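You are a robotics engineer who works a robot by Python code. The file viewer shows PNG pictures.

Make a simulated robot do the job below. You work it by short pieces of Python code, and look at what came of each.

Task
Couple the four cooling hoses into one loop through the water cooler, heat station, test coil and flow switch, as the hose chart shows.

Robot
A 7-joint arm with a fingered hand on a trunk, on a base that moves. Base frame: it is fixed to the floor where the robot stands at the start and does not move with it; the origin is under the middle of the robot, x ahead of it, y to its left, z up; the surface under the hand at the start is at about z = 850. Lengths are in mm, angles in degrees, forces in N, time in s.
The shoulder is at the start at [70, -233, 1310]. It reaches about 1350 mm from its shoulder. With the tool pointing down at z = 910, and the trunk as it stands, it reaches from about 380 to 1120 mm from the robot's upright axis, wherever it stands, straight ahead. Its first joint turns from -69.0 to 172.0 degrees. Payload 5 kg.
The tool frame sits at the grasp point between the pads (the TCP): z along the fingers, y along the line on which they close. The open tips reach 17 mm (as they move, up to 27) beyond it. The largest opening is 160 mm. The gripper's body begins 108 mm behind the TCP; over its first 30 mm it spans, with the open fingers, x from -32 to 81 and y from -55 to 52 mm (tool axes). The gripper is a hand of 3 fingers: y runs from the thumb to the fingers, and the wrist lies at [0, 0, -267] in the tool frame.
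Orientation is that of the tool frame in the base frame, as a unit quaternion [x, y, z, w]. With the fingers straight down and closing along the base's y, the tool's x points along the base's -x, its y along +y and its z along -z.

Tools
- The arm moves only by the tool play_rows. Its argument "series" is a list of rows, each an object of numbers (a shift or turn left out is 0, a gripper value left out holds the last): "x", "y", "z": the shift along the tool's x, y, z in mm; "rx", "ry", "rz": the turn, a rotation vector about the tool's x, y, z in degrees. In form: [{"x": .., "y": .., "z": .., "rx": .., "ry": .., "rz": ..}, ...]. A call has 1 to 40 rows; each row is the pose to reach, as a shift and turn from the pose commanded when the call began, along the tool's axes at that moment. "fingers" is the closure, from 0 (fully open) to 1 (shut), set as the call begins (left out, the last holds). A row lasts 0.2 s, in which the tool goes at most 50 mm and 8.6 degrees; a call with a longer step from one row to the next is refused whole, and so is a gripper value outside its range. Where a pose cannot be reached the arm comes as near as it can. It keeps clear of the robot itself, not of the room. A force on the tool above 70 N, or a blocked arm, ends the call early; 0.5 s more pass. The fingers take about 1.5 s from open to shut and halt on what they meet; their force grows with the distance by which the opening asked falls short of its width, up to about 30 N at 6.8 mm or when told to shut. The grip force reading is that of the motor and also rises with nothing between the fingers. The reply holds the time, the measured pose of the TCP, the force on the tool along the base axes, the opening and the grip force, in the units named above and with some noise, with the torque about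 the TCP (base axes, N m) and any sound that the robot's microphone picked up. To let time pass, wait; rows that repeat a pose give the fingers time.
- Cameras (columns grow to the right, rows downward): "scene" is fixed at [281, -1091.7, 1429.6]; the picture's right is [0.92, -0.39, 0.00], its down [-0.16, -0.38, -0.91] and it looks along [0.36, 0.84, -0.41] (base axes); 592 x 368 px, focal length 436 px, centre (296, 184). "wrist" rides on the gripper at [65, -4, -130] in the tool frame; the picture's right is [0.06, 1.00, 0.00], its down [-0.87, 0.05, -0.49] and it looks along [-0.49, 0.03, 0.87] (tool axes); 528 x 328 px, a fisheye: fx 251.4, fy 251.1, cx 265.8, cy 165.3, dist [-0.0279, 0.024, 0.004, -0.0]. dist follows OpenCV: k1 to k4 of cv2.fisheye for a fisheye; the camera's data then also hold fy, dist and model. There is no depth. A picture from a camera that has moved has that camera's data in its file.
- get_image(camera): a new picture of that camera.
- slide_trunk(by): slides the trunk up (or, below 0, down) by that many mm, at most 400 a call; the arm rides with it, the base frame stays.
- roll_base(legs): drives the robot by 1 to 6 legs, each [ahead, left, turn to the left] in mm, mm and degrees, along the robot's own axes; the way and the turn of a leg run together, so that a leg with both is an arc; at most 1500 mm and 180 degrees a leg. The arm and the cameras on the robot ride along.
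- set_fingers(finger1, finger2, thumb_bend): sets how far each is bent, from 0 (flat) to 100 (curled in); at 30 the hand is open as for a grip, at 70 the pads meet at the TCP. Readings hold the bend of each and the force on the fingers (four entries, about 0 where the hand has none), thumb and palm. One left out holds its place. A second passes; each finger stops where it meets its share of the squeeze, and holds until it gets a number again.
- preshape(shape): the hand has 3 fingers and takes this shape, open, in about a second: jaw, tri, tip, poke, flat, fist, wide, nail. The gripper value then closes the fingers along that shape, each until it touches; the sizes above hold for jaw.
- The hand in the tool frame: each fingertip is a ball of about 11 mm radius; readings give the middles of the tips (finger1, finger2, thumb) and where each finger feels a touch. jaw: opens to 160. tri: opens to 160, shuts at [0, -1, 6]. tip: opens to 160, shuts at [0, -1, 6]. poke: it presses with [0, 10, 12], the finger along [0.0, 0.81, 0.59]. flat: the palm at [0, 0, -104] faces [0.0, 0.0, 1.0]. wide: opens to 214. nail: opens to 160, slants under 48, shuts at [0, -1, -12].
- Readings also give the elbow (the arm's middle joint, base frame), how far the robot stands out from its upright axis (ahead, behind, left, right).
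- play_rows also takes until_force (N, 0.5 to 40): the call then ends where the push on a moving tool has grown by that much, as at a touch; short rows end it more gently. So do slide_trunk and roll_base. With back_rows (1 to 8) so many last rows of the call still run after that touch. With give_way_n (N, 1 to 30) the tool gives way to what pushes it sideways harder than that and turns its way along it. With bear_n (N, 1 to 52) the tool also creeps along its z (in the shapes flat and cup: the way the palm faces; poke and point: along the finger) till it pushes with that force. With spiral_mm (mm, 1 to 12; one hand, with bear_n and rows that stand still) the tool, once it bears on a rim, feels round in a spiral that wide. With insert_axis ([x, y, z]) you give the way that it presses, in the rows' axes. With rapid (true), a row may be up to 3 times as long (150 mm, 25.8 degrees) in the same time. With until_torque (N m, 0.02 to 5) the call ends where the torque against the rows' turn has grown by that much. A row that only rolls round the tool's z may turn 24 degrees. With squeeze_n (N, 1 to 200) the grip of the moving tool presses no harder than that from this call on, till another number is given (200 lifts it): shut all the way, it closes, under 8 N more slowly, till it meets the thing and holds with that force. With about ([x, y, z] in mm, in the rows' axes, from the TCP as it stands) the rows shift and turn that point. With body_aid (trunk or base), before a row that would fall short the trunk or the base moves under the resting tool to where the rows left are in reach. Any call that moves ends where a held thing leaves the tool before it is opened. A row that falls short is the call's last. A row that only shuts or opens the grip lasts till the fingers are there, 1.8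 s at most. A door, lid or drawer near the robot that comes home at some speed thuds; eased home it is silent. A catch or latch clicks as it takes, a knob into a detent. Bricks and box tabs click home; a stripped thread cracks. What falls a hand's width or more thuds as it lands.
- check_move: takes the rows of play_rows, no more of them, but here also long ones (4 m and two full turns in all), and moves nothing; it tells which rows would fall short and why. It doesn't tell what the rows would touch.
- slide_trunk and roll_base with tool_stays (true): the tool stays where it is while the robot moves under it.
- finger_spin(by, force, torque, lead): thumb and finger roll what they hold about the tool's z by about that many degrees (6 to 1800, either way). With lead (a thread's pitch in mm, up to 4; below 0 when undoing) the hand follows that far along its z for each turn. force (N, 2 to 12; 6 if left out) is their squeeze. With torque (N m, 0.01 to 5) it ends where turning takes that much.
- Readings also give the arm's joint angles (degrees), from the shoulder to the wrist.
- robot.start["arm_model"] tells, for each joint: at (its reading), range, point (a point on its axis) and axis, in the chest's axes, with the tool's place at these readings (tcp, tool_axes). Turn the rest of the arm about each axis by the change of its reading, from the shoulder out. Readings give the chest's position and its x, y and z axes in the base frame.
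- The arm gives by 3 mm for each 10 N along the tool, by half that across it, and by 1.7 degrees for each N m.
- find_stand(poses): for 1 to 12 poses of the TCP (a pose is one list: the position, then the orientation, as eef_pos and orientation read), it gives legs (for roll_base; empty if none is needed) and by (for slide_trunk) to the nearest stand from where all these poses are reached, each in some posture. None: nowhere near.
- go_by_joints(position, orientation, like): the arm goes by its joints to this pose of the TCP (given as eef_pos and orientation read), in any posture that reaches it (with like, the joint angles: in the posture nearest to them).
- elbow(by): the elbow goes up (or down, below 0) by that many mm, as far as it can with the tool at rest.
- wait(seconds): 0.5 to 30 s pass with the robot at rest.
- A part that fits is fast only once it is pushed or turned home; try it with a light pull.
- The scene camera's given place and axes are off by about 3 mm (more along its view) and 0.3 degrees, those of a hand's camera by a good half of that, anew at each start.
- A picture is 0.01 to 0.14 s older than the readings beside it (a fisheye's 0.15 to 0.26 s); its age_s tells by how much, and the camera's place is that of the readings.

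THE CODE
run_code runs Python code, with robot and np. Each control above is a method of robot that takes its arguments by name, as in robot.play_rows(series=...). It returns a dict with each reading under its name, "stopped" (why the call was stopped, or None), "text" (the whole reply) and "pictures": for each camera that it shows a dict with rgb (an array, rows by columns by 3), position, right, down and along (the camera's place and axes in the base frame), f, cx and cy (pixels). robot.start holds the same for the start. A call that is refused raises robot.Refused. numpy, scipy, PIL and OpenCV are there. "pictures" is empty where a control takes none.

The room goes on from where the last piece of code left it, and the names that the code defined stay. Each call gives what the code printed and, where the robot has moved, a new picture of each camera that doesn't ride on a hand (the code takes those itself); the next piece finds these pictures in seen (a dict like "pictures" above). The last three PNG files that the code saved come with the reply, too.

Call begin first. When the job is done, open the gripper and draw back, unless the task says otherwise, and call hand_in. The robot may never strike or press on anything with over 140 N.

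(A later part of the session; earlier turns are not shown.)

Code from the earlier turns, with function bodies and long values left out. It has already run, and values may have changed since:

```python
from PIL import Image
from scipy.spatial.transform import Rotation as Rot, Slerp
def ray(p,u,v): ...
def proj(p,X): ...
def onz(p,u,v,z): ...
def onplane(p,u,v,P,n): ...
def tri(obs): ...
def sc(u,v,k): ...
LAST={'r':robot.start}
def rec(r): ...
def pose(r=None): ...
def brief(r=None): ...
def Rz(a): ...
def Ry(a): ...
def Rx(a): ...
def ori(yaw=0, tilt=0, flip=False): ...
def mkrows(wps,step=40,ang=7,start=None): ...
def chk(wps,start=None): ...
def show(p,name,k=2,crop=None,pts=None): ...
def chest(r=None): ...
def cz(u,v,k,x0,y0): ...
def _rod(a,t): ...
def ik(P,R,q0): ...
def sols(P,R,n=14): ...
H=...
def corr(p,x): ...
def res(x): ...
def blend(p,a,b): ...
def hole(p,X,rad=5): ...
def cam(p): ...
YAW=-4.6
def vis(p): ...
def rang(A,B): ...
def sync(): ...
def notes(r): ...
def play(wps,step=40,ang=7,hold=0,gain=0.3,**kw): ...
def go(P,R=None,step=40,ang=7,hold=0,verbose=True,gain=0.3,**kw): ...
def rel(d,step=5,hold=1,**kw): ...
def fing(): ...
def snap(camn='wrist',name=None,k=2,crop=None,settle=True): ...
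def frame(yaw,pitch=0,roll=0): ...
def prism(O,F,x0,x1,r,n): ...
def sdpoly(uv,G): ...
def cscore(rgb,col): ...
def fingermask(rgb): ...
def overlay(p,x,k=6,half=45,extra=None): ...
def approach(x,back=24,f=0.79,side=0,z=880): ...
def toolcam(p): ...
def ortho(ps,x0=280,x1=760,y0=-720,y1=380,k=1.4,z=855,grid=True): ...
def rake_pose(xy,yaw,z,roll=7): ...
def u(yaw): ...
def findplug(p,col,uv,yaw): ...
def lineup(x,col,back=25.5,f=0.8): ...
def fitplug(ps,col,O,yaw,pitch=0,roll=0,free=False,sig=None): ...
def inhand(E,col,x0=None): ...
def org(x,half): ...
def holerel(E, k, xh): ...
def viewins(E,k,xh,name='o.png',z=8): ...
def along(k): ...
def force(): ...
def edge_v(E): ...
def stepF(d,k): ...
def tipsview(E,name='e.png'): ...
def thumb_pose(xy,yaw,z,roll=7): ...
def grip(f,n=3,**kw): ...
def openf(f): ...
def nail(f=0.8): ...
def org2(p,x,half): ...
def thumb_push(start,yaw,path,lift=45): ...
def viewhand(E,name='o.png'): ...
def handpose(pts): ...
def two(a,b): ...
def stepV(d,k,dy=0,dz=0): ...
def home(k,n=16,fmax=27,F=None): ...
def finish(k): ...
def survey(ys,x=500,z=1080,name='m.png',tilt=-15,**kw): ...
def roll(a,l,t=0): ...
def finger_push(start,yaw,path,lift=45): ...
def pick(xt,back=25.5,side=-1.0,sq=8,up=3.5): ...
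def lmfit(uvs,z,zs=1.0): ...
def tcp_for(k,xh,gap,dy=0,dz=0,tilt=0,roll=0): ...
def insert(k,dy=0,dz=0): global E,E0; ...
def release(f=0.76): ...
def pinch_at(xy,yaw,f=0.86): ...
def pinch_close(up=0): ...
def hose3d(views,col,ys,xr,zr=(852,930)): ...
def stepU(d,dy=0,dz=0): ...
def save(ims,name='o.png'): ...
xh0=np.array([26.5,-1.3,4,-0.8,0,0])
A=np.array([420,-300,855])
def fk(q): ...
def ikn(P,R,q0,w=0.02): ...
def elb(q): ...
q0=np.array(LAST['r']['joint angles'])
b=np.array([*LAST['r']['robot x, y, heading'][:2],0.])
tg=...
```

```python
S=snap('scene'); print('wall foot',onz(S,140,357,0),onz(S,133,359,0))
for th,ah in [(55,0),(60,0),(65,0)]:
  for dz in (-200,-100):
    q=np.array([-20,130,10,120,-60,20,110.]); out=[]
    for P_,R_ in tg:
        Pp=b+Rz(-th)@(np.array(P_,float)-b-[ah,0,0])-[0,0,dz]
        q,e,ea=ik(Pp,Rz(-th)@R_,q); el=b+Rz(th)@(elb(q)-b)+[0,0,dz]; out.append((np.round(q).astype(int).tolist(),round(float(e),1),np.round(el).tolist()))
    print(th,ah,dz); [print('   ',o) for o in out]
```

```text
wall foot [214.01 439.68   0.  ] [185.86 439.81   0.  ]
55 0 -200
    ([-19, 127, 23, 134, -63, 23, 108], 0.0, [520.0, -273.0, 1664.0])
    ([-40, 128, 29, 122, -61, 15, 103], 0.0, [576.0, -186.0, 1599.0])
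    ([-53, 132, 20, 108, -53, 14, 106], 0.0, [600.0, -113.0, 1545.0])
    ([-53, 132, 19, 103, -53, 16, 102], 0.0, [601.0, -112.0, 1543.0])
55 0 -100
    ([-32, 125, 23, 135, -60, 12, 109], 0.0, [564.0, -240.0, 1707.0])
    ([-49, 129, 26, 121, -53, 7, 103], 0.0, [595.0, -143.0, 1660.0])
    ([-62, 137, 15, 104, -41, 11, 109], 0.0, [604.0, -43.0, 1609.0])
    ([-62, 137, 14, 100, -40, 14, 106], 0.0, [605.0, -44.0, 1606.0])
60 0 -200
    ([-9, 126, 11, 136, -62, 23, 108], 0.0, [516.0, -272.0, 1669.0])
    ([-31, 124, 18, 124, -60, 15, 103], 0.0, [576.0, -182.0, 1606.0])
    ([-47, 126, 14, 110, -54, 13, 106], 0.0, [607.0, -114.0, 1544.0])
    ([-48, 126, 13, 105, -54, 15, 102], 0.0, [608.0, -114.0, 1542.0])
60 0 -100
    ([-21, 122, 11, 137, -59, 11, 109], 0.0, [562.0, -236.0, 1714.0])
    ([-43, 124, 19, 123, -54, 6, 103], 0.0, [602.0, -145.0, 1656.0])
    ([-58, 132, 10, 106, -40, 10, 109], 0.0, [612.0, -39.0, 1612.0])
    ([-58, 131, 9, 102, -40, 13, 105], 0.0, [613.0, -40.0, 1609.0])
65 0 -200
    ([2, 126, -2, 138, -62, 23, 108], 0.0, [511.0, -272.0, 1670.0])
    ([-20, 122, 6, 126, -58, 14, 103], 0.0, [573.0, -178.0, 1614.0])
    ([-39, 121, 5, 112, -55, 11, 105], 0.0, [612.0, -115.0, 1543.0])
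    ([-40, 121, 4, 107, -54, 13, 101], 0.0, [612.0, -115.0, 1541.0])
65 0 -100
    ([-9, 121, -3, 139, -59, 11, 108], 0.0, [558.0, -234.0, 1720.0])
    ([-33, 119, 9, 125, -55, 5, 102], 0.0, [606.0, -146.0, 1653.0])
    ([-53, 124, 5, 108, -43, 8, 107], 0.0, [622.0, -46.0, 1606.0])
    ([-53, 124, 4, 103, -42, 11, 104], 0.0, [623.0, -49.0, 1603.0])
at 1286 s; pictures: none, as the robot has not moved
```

```python
print(chk([([390,-460,1340],ori(-62))]))
go([390,-460,1340],ori(-62),step=14,ang=4,gain=0)
r=rec(robot.roll_base(legs=[[0,0,30]],until_force=4)); sync(); print(r['robot x, y, heading'],notes(r)); brief(); fing()
S=snap('scene'); show(S,'s.png',3,(100,0,400,368))
```

```text
every row is in reach
fingertips at the last pose, as now bent (base frame): [[392.0, -440.0, 1350.0], [408.0, -465.0, 1350.0], [374.0, -466.0, 1351.0]]
t 1288.1 pos [388.6, -459.8, 1340.9] F [-0.8, 0.4, -1.0] M [-0.06, -0.02, -0.01] w 4.5 gf 21.7 J [-23.0, 130.1, 24.3, 132.3, -60.8, 22.8, 127.0] stop None
[-157.7, -71.5, 29.0] []
t 1292.7 pos [509.3, -143.3, 1341.9] F [0.0, -0.4, -2.0] M [-0.05, -0.06, -0.01] w 4.5 gf 22.1 J [-23.0, 130.1, 24.3, 132.3, -60.8, 22.9, 127.0] stop None
w 4.5 gf 22.1 tips [[15.2, 12.4, -11.4], [-15.2, 13.6, -11.2], [0.0, -16.9, -12.0]] ff [8.2, 11.9, 0.0, 0.0, 23.0, 0.0] touch [[12.9, 3.8, -2.1], [-11.8, 6.3, -4.3], [1.6, -9.3, -3.2]] F [0.0, -0.4, -2.0]
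at 1293 s; pictures: scene, s.png
```

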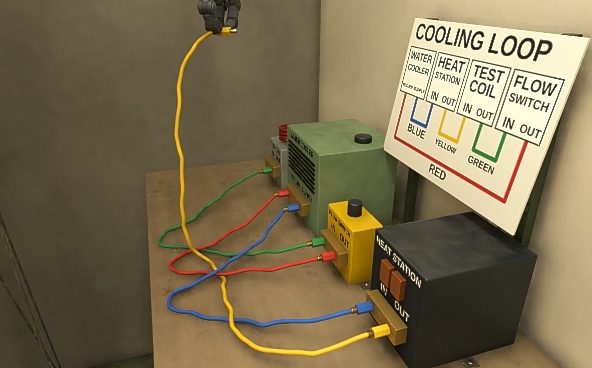

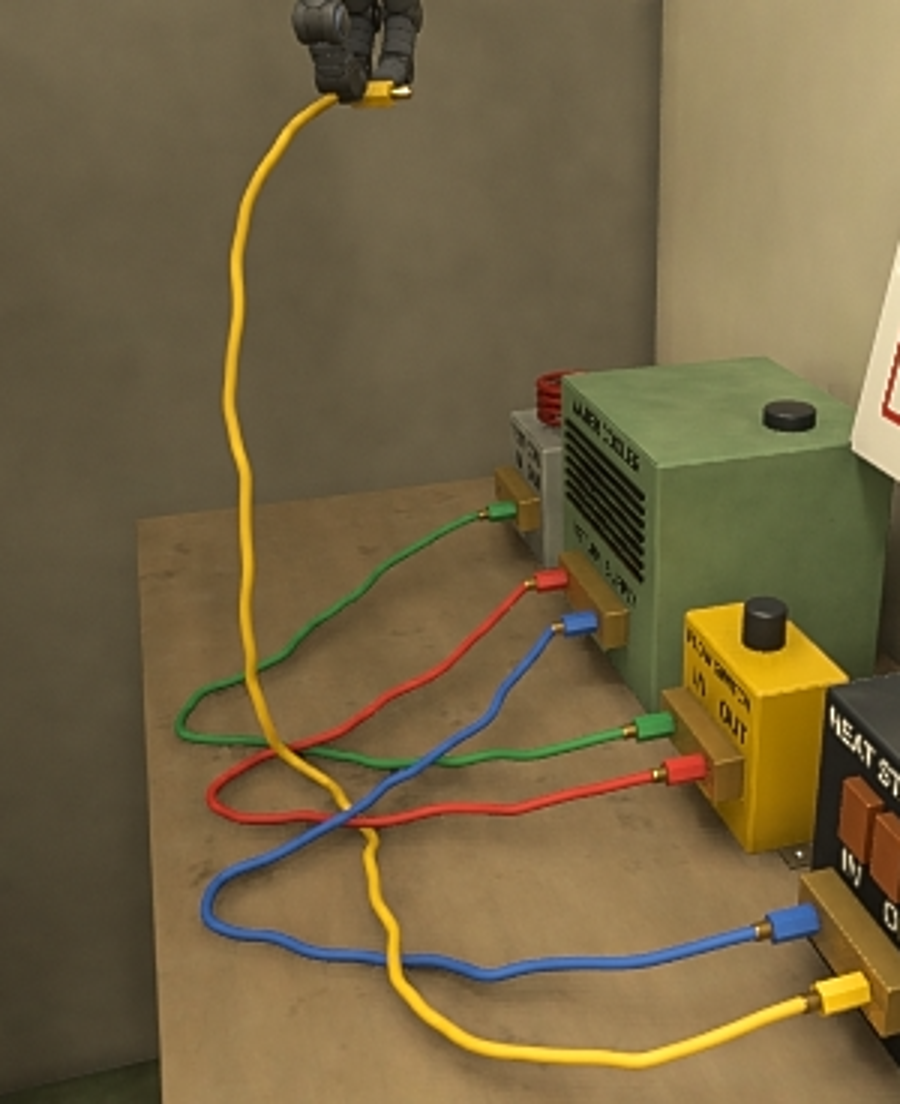

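```python
r=rec(robot.slide_trunk(by=-100)); sync()
r=rec(robot.roll_base(legs=[[0,0,27]],until_force=4)); sync(); print(r['robot x, y, heading'],notes(r)); brief()
r=rec(robot.slide_trunk(by=-120)); sync(); brief(); fing()
print(chk([([560,175,1000],ori(0)),tcp_for('cIN',xh0,25,tilt=0,roll=-8),tcp_for('cIN',xh0,-25,tilt=0,roll=-8)]))
S=snap('scene'); show(S,'s.png',3,(100,0,400,368))
```

```text
[-154.5, -71.6, 55.7] []
t 1298.7 pos [469.4, 166.7, 1240.6] F [0.7, -0.4, -1.3] M [-0.01, -0.07, 0.04] w 4.3 gf 22.1 J [-23.0, 130.1, 24.2, 132.3, -60.7, 22.9, 126.9] stop None
t 1300.8 pos [469.7, 167.2, 1121.3] F [-0.1, 0.1, -0.3] M [-0.05, -0.06, 0.01] w 4.3 gf 21.9 J [-23.0, 130.2, 24.2, 132.2, -60.7, 22.9, 126.9] stop None
w 4.3 gf 21.9 tips [[15.2, 12.4, -11.4], [-15.2, 13.6, -11.2], [0.0, -16.9, -12.0]] ff [8.7, 11.9, 0.0, 0.0, 22.9, 0.0] touch [[13.0, 3.8, -1.4], [-11.7, 8.0, -3.9], [0.3, -7.9, -3.1]] F [-0.1, 0.1, -0.3]
every row is in reach
fingertips at the last pose, as now bent (base frame): [[675.0, 169.0, 915.0], [705.0, 169.0, 914.0], [688.0, 140.0, 920.0]]
at 1301 s; pictures: scene, s.png
```

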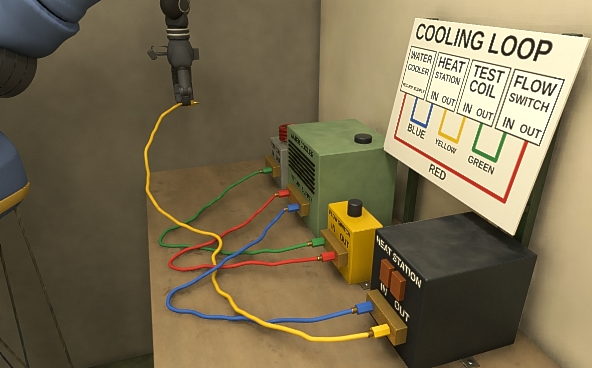

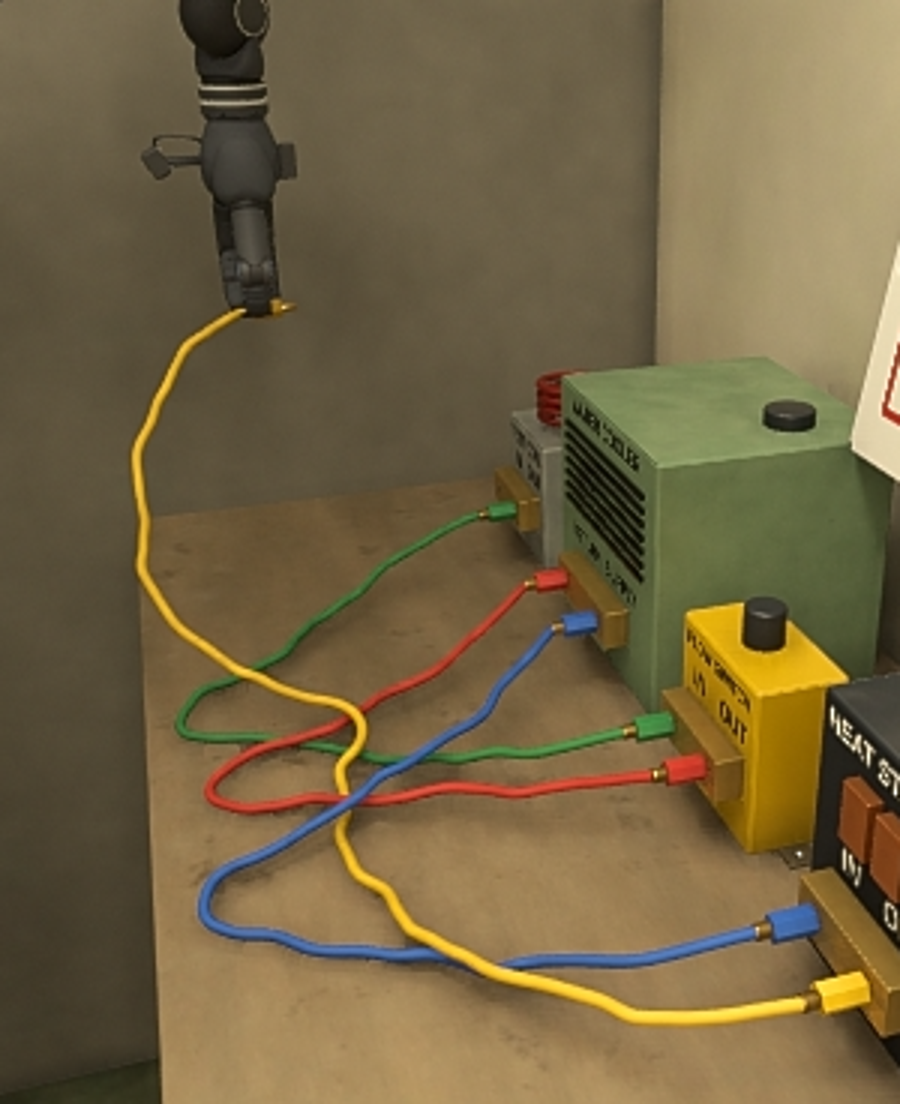

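```python
go([570,175,1010],ori(-2),step=14,ang=4,gain=0)
P,R=tcp_for('cIN',xh0,30,dz=12,tilt=0,roll=-8)
go(P,R,step=8,ang=3,hold=2,until_force=5)
E=snap(); viewhand(E); show(E,'w.png',2,None,proj(E,np.array([H['cIN'],H['cOUT']]))); fing()
```

```text
t 1303.6 pos [570.7, 172.9, 1007.9] F [0.0, -0.2, -0.9] M [0.0, 0.01, 0.01] w 4.3 gf 22.7 J [-34.4, 127.7, 18.2, 121.6, -55.4, 14.4, 111.3] stop None
t 1308.6 pos [634.1, 157.7, 916.3] F [-0.3, -0.2, -0.5] M [0.01, -0.03, 0.0] w 4.3 gf 22.2 J [-47.2, 131.9, 16.8, 110.5, -53.5, 15.4, 107.5] stop None
w 4.3 gf 22.2 tips [[15.2, 12.4, -11.4], [-15.2, 13.6, -11.2], [0.0, -16.9, -12.0]] ff [9.6, 11.7, 0.0, 0.0, 22.7, 0.1] touch [[13.0, 4.2, -2.5], [-11.9, 7.7, -4.3], [0.7, -9.2, -4.2]] F [-1.1, -0.2, -0.1]
at 1309 s; pictures: scene, o.png, w.png
```

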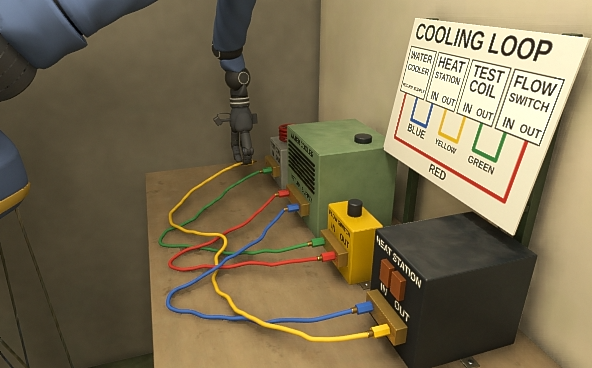

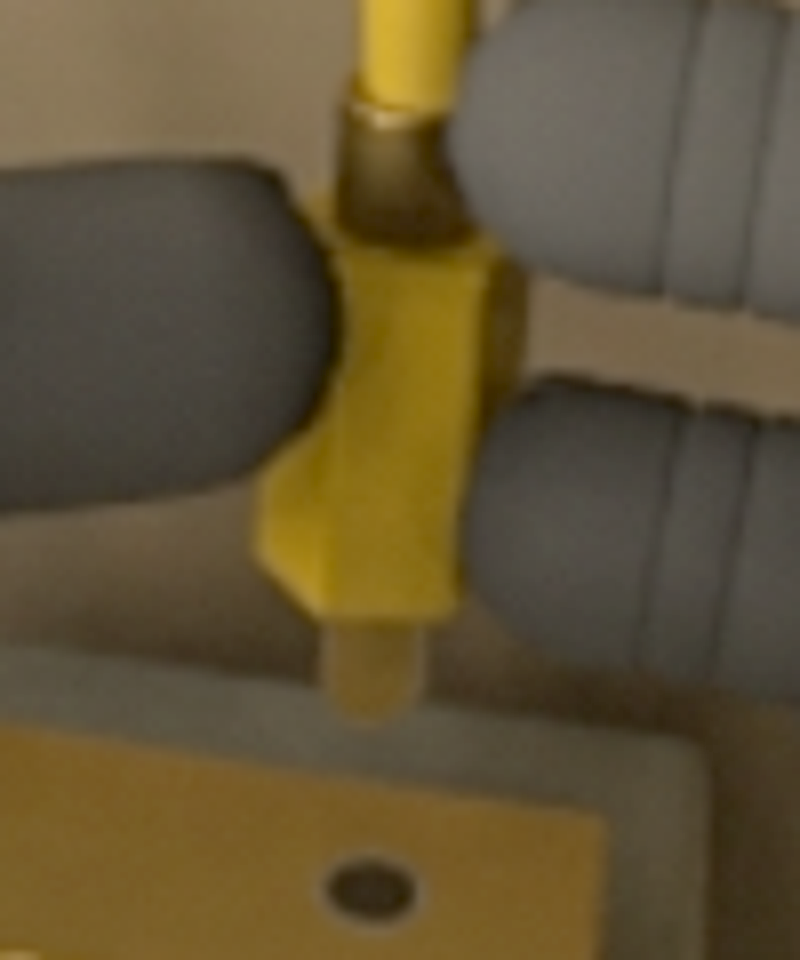

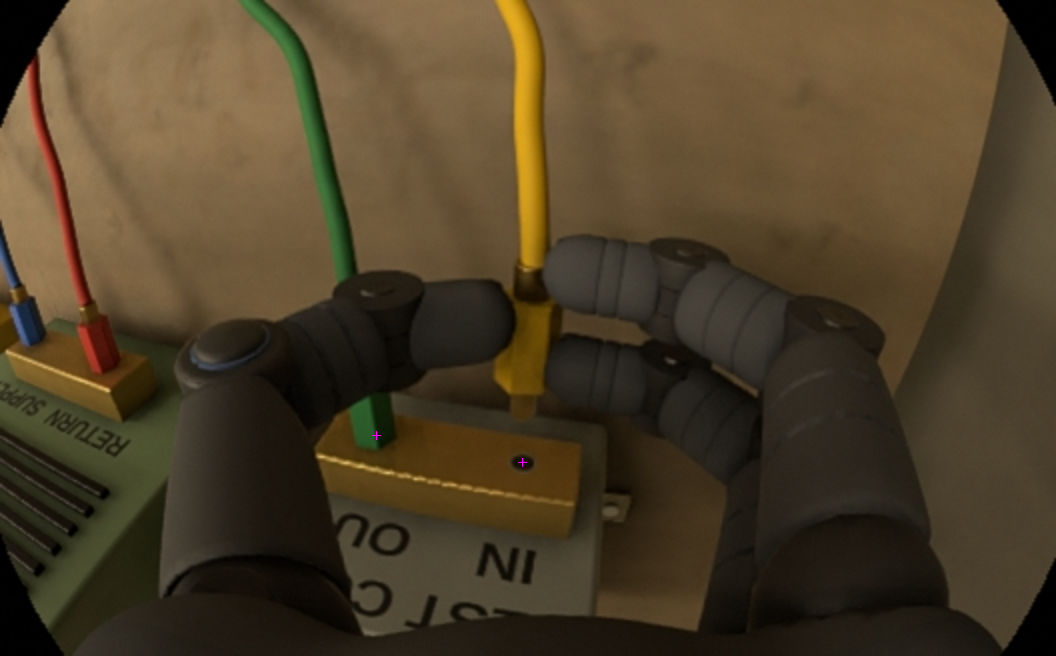

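```python
xh=handpose([(408,122),(412,262),(390,617),(372,728)]); print(xh)
P,R=tcp_for('cIN',xh,6,dz=0.3,tilt=max(1.0,xh[4]-3.5),roll=-8); print(P,R[:,2])
go(P,R,step=4,ang=2,hold=2,until_force=4)
E=snap(); viewins(E,'cIN',xh); show(E,'w.png',2); fing()
```

```text
touch [[ 13.47   4.23  -2.23]
 [-11.87   6.83  -3.83]
 [  0.77  -9.17  -4.27]]
[25.26 -0.27  4.45  0.18  4.37  0.  ] [ 0.1 -2.6 -0.2  2.7  0.1 -0.   0.  -0.  -0.8  0.3]
[25.26 -0.27  4.45  0.18  4.37  0.  ]
[659.19 156.99 907.02] [-0.07 -0.13 -0.99]
t 1312.6 pos [659.1, 157.2, 906.9] F [-1.0, -1.3, -0.5] M [-0.02, -0.03, -0.01] w 4.3 gf 22.4 J [-49.0, 131.2, 16.5, 105.4, -52.9, 20.2, 104.2] stop None
w 4.3 gf 21.9 tips [[15.2, 12.4, -11.4], [-15.2, 13.6, -11.2], [0.0, -16.9, -12.0]] ff [9.6, 11.7, 0.0, 0.0, 22.8, 0.1] touch [[13.4, 3.3, -2.2], [-11.5, 7.3, -4.1], [0.9, -9.1, -3.9]] F [-0.5, -0.6, 0.4]
at 1313 s; pictures: scene, o.png, w.png
```

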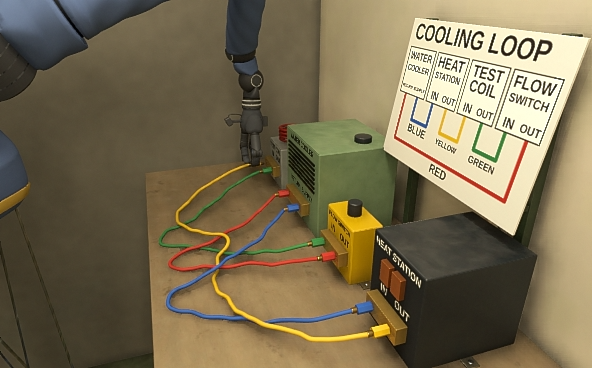

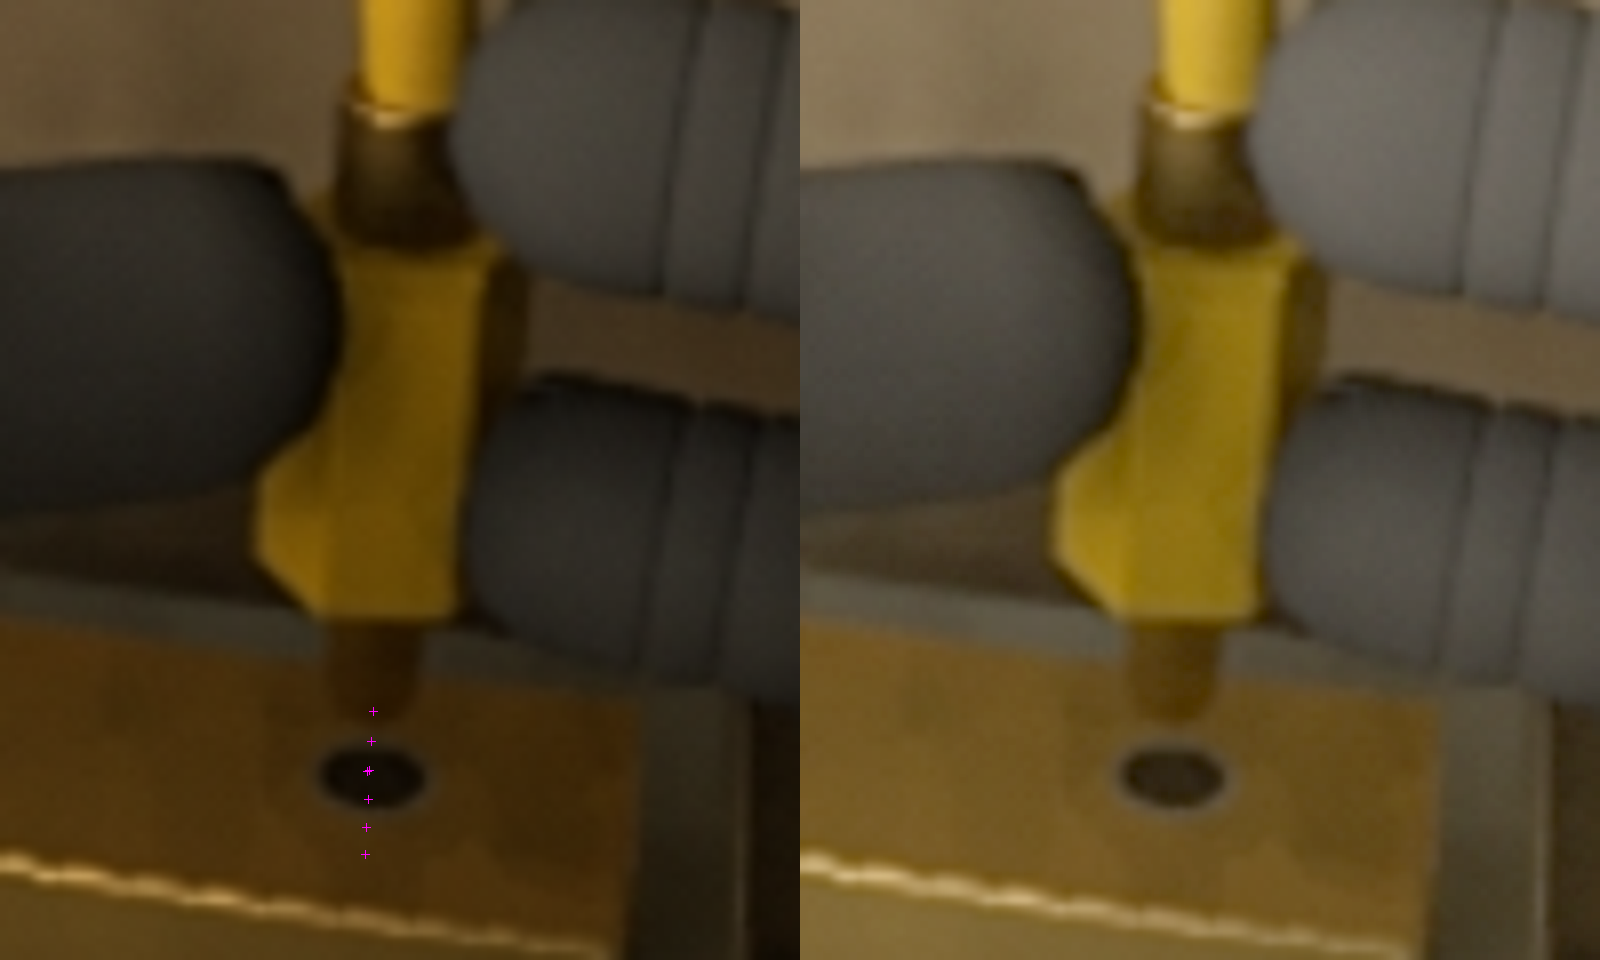

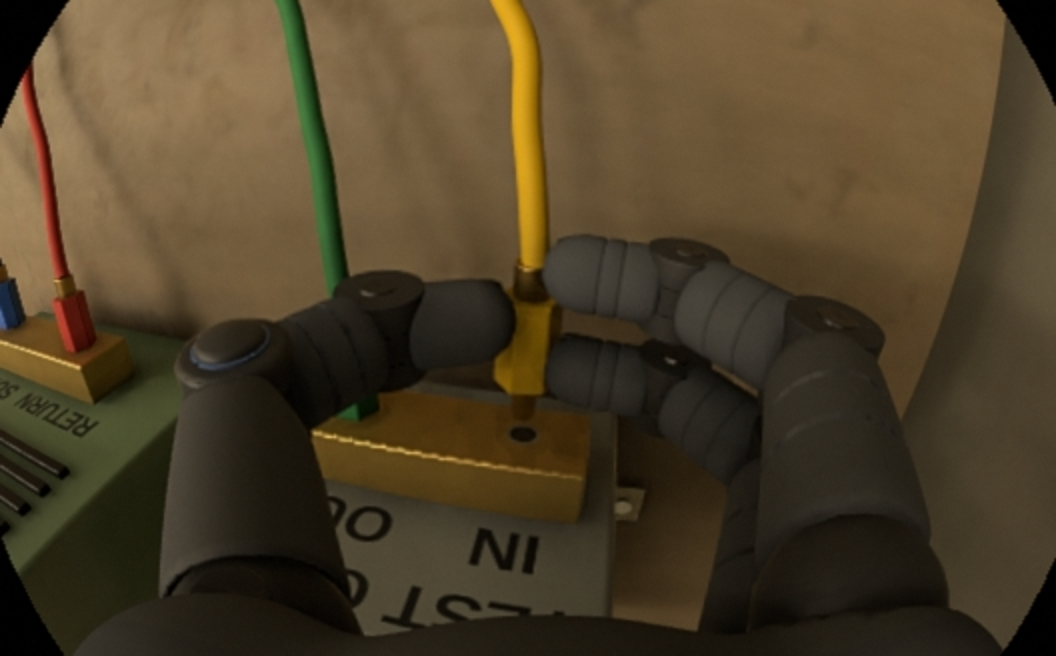

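```python
ok=insert('cIN',0.3,0.2); brief()
```

```text
NOTE ["stopped in row 14: the force on the tool changed by as much as was asked; the commanded pose now lies on the row's line, as far along as the tool got"]
[ 5.03  0.51 -0.13] [-0.06  1.83 -0.16]
w 3.9 gf 22.1 tips [[15.2, 12.4, -11.4], [-15.2, 13.6, -11.2], [0.6, -16.1, -12.3]] ff [10.0, 13.3, 0.0, 0.0, 22.3, 0.0] touch [[13.3, 3.7, -2.8], [-12.5, 6.4, -4.4], [2.0, -9.3, -2.8]] F [0.0, 2.0, 0.0]
+1.5 +0.5 +0.0 [ 5.2   0.75 -0.45] [-3.54  0.74  0.65] [-1.8, -3.9, -2.2] 3.8
+1.5 +0.0 +0.0 [5.85 0.3  0.27] [-6.17  0.79  0.13] [-2.4, -4.5, -3.3] 3.7
+1.5 +0.0 +0.0 [8.37 0.1  1.17] [-3.86  0.97  0.17] [-1.9, -3.5, -2.8] 3.7
+1.5 +0.0 +0.0 [ 8.59 -0.18 -1.35] [-6.22  0.12  1.25] [-1.3, -4.0, -3.0] 3.7
+1.5 +0.0 +0.2 [ 9.43  0.69 -0.43] [-10.13  -0.61   0.04] [-2.0, -4.2, -2.4] 3.7
+1.5 +0.0 +0.0 [10.56  1.58  0.27] [-13.16  -0.63   0.14] [-2.4, -3.9, -2.7] 3.7
+1.5 +0.0 +0.0 [11.    1.19  0.97] [-13.91   1.17   0.41] [-3.6, -4.0, -3.2] 3.7
+1.5 +0.0 +0.0 [11.1   1.19  0.74] [-15.71   0.54   1.7 ] [-3.1, -5.1, -4.6] 3.7
  NOTE ['heard: snap']
+1.5 +0.0 +0.3 [14.83  0.99 -0.36] [-14.28   1.06   0.57] [-2.8, -6.6, -3.2] 3.7
home True
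w 3.7 gf 26.1 tips [[15.2, 12.4, -11.4], [-15.2, 13.6, -11.2], [0.6, -16.1, -12.3]] ff [11.1, 17.0, 0.0, 0.0, 26.6, 0.0] touch [[12.6, 5.0, -2.8], [-13.5, 7.7, -6.6], [2.9, -9.2, -3.2]] F [-13.2, 2.5, -0.6]
t 1325.5 pos [680.0, 155.9, 906.3] F [-12.5, 2.7, 0.0] M [-0.03, -0.11, 0.11] w 3.7 gf 26.4 J [-49.5, 131.3, 15.9, 102.6, -52.7, 21.4, 101.7] stop None
at 1326 s; pictures: scene, o.png
```

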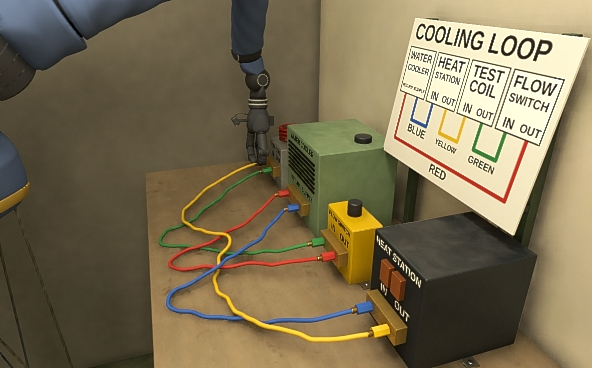

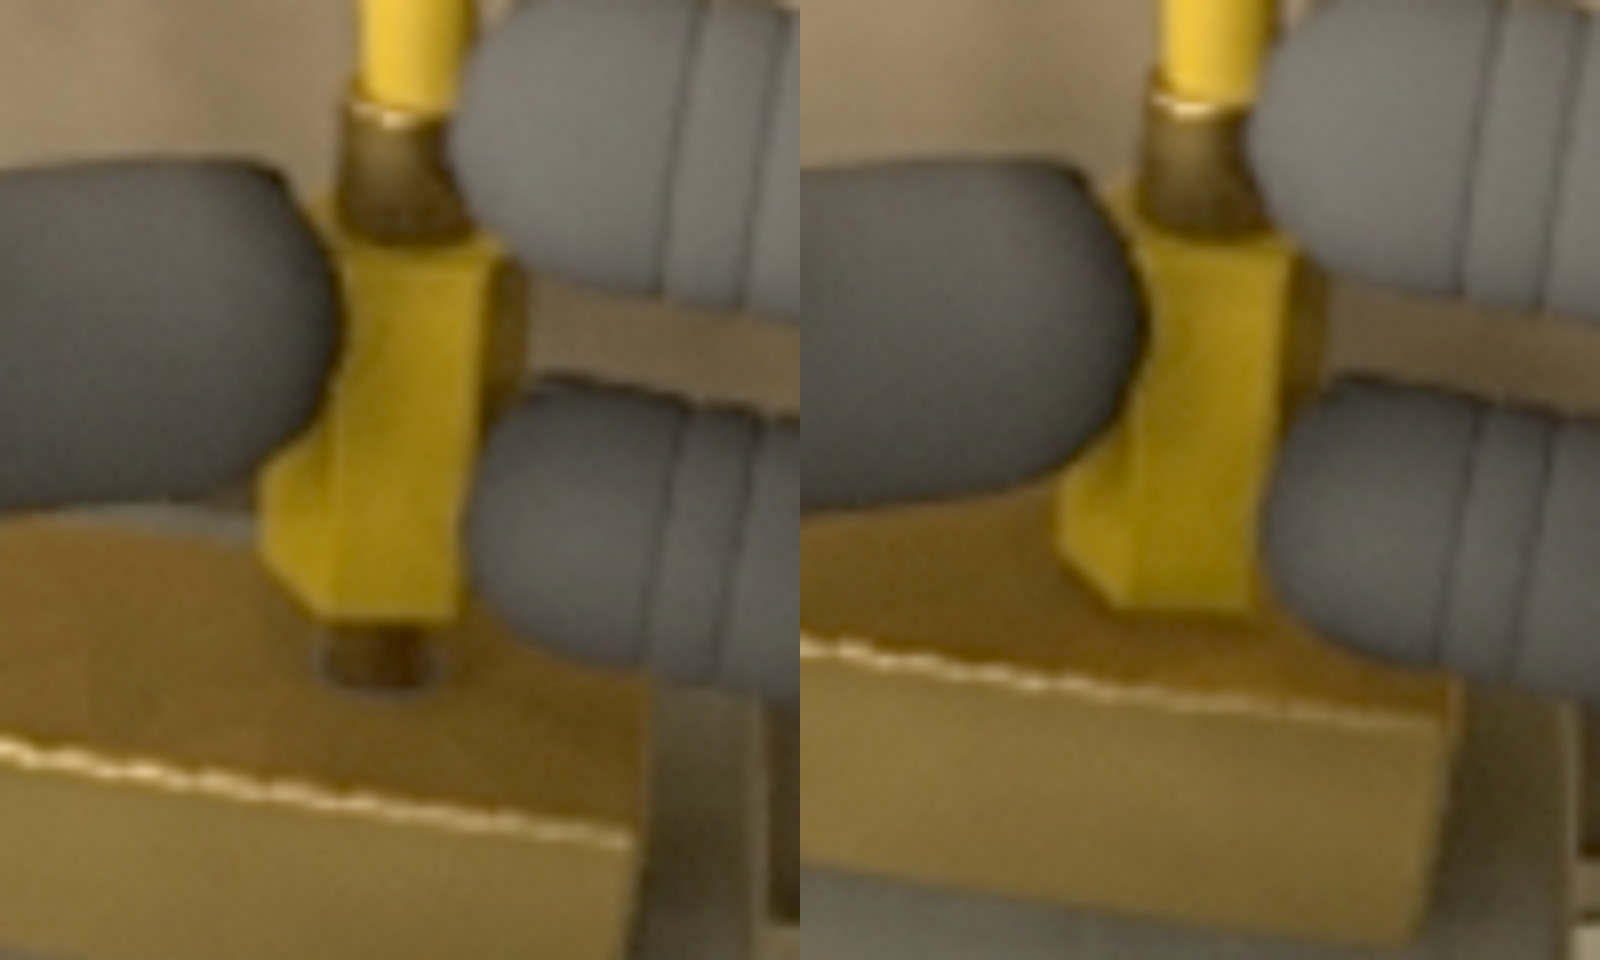

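```python
for i in range(3):
    F,ex=stepU(1.3)
    if F[0]<-17: break
for i in range(14):
    F,ex=stepU(-1.5)
    if F[0]>7.5 or ex: break
E=snap(); viewins(E,'cIN',xh,name='pull.png')
for i in range(6):
    if F[0]<2: break
    F,ex=stepU(1.2)
```

```text
+1.3 [680.2 155.7 906.4] F [-14.7   1.5  -0.3] gf 26.1 touch2 [-15.1, 9.2, -6.1] []
+1.3 [681.3 155.7 905.5] F [-18.9  -1.1   0.4] gf 26.0 touch2 [-15.8, 10.1, -7.2] []
-1.5 [681.3 155.8 905.5] F [-13.7  -1.3   0.6] gf 25.6 touch2 [-16.4, 10.9, -7.3] []
-1.5 [681.3 155.7 905.5] F [-9.4  0.1 -0.3] gf 26.0 touch2 [-16.8, 10.6, -6.8] []
-1.5 [681.2 155.8 905.5] F [-3.4 -1.3  0.2] gf 26.1 touch2 [-16.8, 9.2, -6.7] []
-1.5 [681.1 155.8 905.5] F [ 2.5 -0.5 -0.8] gf 26.0 touch2 [-14.9, 9.8, -7.8] []
-1.5 [680.  158.7 906.4] F [ 4.9 -0.7  1.2] gf 26.0 touch2 [-13.3, 6.8, -6.4] []
-1.5 [679.9 158.9 906.6] F [ 9.1 -2.1 -0.3] gf 25.9 touch2 [-14.5, 7.7, -6.2] []
+1.2 [679.9 158.9 906.4] F [ 3.4 -1.   1.2] gf 26.1 touch2 [-13.8, 8.1, -5.7] []
+1.2 [679.9 158.7 906.5] F [-0.2  0.1  0. ] gf 25.6 touch2 [-14.2, 8.0, -5.5] []
at 1338 s; pictures: scene, pull.png
```

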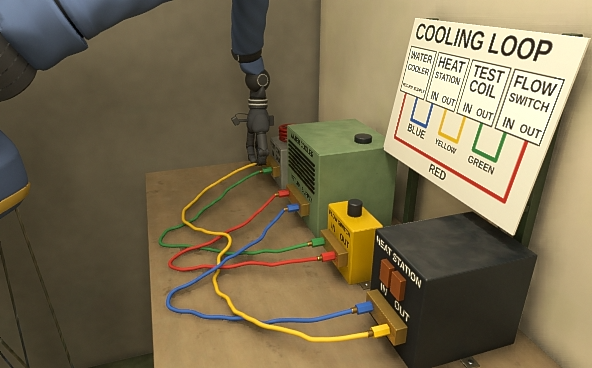

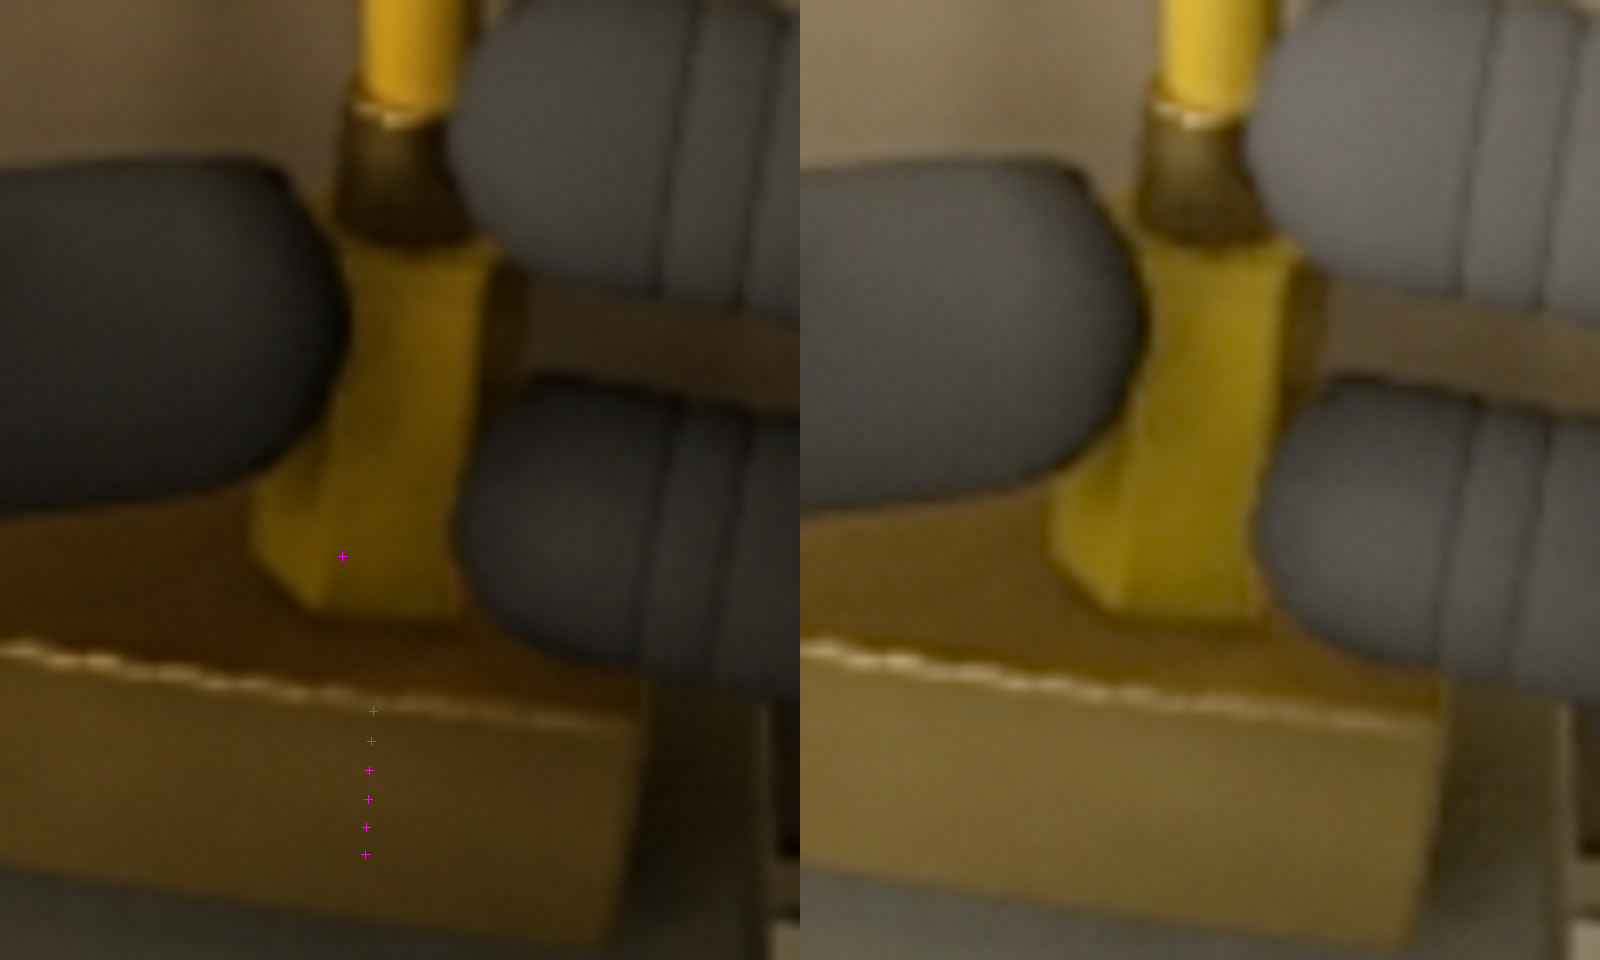

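```python
openf(0.82); fing()
rel(-5*u(YAW),step=2,hold=0,until_force=5)
r=rel(np.array([0,3,35.])-8*u(YAW),step=4,hold=1,until_force=5)
E=snap(); show(E,'w.png',2); fing()
```

```text
w 29.3 gf 0.0 tips [[15.0, 25.4, -10.2], [-14.6, 25.2, -11.5], [0.5, -25.4, -12.9]] ff [0.0, 0.2, 0.1, 0.1, 0.0, 0.0] touch None F [-0.5, 0.3, 0.3]
t 1341.3 pos [675.4, 156.4, 905.3] F [-0.7, 0.0, -0.5] M [0.01, 0.02, 0.02] w 29.2 gf 0.1 J [-49.5, 131.3, 16.3, 103.3, -52.7, 21.1, 102.7] stop None
t 1343.7 pos [666.5, 158.7, 941.8] F [-0.6, 0.5, -1.4] M [0.01, 0.02, 0.0] w 29.2 gf 0.1 J [-45.8, 131.4, 16.2, 105.1, -54.9, 22.6, 103.1] stop None
w 29.2 gf 0.0 tips [[15.0, 25.4, -10.2], [-14.6, 25.2, -11.5], [0.5, -25.4, -12.9]] ff [0.0, 0.0, 0.0, 0.0, 0.1, 0.0] touch None F [-0.3, -0.7, 0.5]
at 1344 s; pictures: scene, w.png
```

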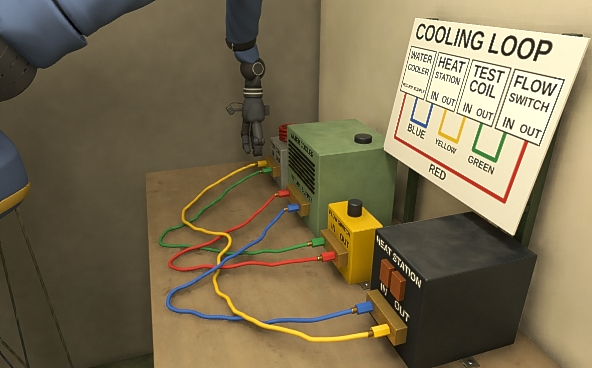

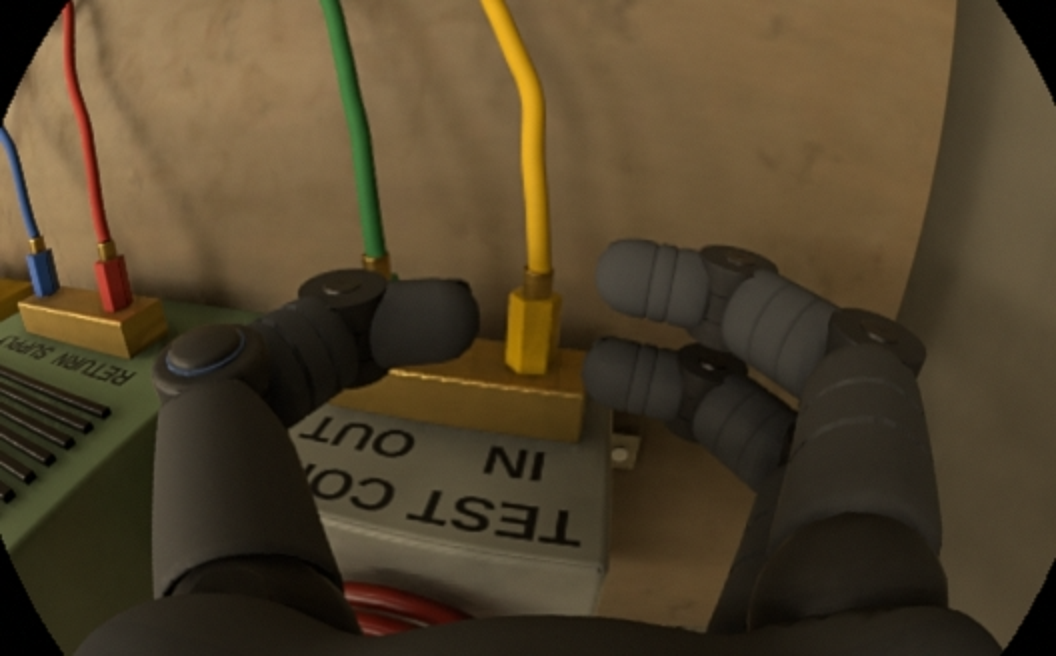

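```python
go([630,140,1030],ori(-4.6),step=15,verbose=False)
rec(robot.preshape(shape='jaw')); sync()
prs=[('cIN','cOUT'),('RET','SUP'),('fIN','fOUT'),('hIN','hOUT')]
wps=[]
for a_,b_ in prs:
    c=(H[a_]+H[b_])/2; wps.append((np.r_[(c-55*u(YAW))[:2],1000],ori(YAW)))
for n in range(1,5): print(n,chk(wps[:n]).split('\n')[0][:160])
ims=[]
def closeup(i):
    P,R=wps[i]; r=go(P,R,step=25,hold=2); E=snap()
    c=proj(E,np.array([(H[prs[i][0]]+H[prs[i][1]])/2]))[0]; x0,y0=int(c[0])-85,int(c[1])-65
    im=E['rgb'][max(y0,0):y0+140,x0:x0+170][::-1,::-1]
    im=(255*(im/255.)**0.7).astype(np.uint8)
    ims.append(np.array(Image.fromarray(im).resize((680,560),Image.BICUBIC)))
closeup(0); closeup(1); save(ims,'c1.png')
```

```text
1 every row is in reach
2 every row is in reach
3 every row is in reach
4 every row is in reach
t 1348.0 pos [645.1, 126.7, 1002.7] F [0.7, -0.4, -1.2] M [0.01, -0.02, 0.01] w 159.4 gf 0.0 J [-30.7, 123.4, 11.9, 115.4, -57.5, 15.8, 103.0] stop None
t 1351.3 pos [627.1, -123.4, 1003.1] F [-0.5, -0.5, 0.6] M [-0.03, -0.01, 0.01] w 159.4 gf 0.0 J [16.2, 120.1, -38.9, 126.2, -57.1, 11.6, 85.6] stop None
at 1352 s; pictures: scene, c1.png
```

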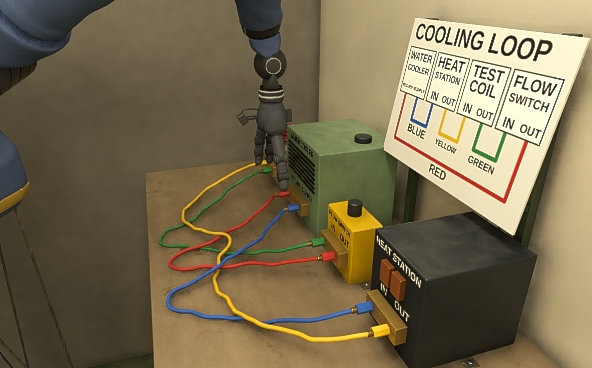

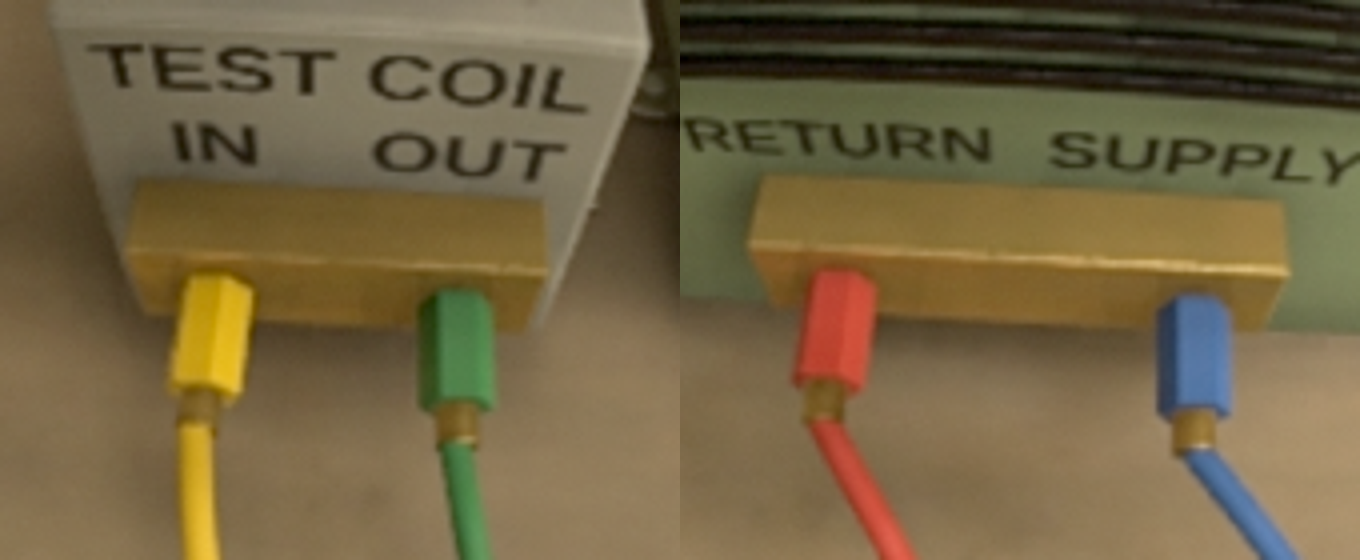

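```python
ims=[]
go([590,-250,1030],ori(YAW),step=25,verbose=False)
closeup(2); print(LAST['r']['elbow']); closeup(3); print(LAST['r']['elbow']); save(ims,'c2.png')
```

```text
t 1355.7 pos [606.8, -370.0, 1000.3] F [0.2, 0.0, 0.0] M [0.04, 0.0, -0.03] w 159.4 gf 0.1 J [30.5, 135.6, -74.1, 123.4, -42.5, 15.4, 61.3] stop None
[318.0, -526.5, 1652.1]
t 1359.4 pos [591.2, -600.0, 999.9] F [-0.2, 1.0, 0.7] M [0.05, 0.03, 0.01] w 159.4 gf 0.1 J [34.7, 140.7, -95.5, 108.8, -34.3, 24.4, 39.4] stop None
[261.7, -557.3, 1659.1]
at 1360 s; pictures: scene, c2.png
```

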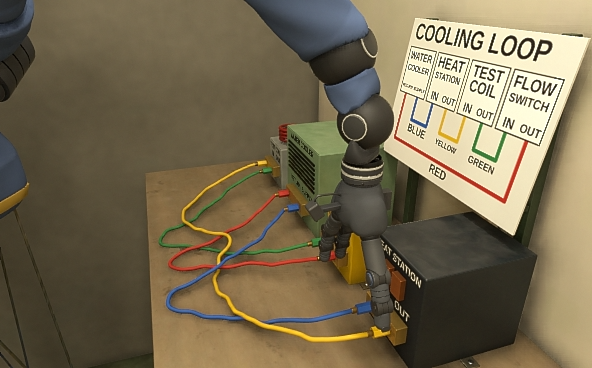

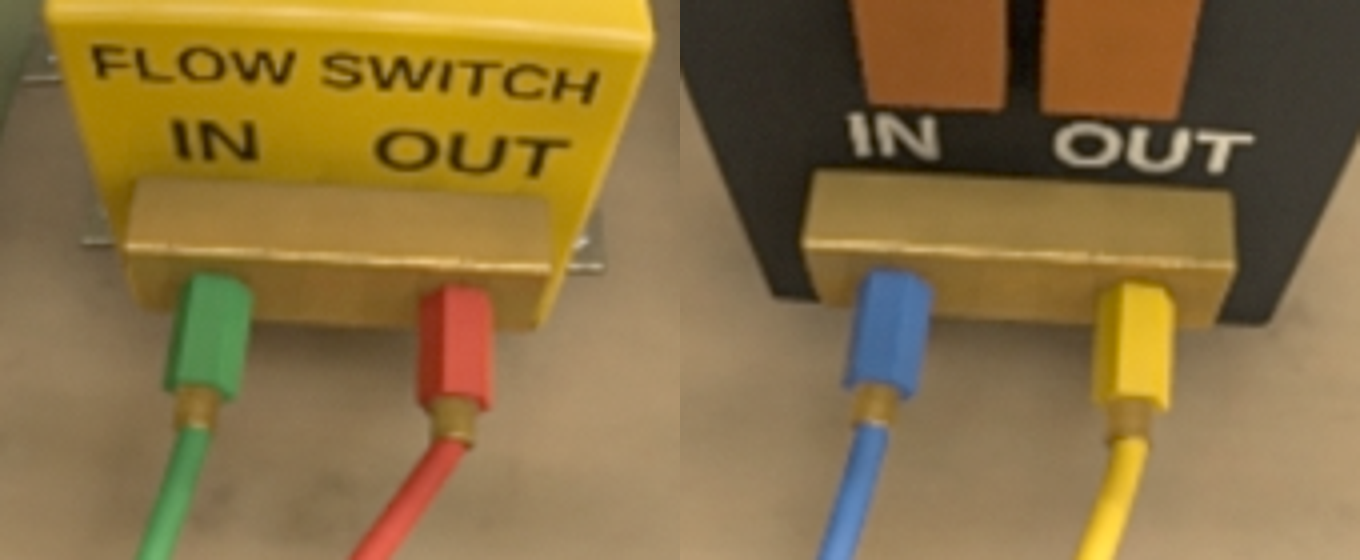

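```python
wp=[([500,-580,1090],ori(YAW)),([430,-520,1150],ori(YAW))]
print(chk(wp).split('\n')[0])
for P,R in wp: go(P,R,step=25)
r=rec(robot.slide_trunk(by=150)); sync()
r=rec(robot.wait(seconds=3)); brief(); print(notes(r))
S=snap('scene'); save([show(S,None,3,(140,110,430,368)),show(S,None,3,(375,5,592,245))],'final.png')
```

```text
every row is in reach
t 1363.2 pos [499.0, -579.4, 1088.5] F [-0.4, 0.3, 0.6] M [0.03, -0.01, 0.01] w 159.4 gf 0.0 J [-7.0, 147.4, -108.5, 120.3, 19.4, 28.5, 54.1] stop None
t 1364.7 pos [431.0, -518.3, 1148.9] F [0.1, -0.1, 0.5] M [0.02, -0.04, -0.04] w 159.4 gf 0.1 J [-34.4, 147.3, -119.8, 129.8, 53.6, 27.5, 56.3] stop None
t 1370.1 pos [432.1, -517.5, 1299.1] F [0.7, 0.0, 0.5] M [0.04, -0.02, 0.02] w 159.4 gf 0.1 J [-34.9, 147.2, -120.0, 129.9, 54.3, 27.6, 56.4] stop None
[]
at 1370 s; pictures: scene, final.png
```

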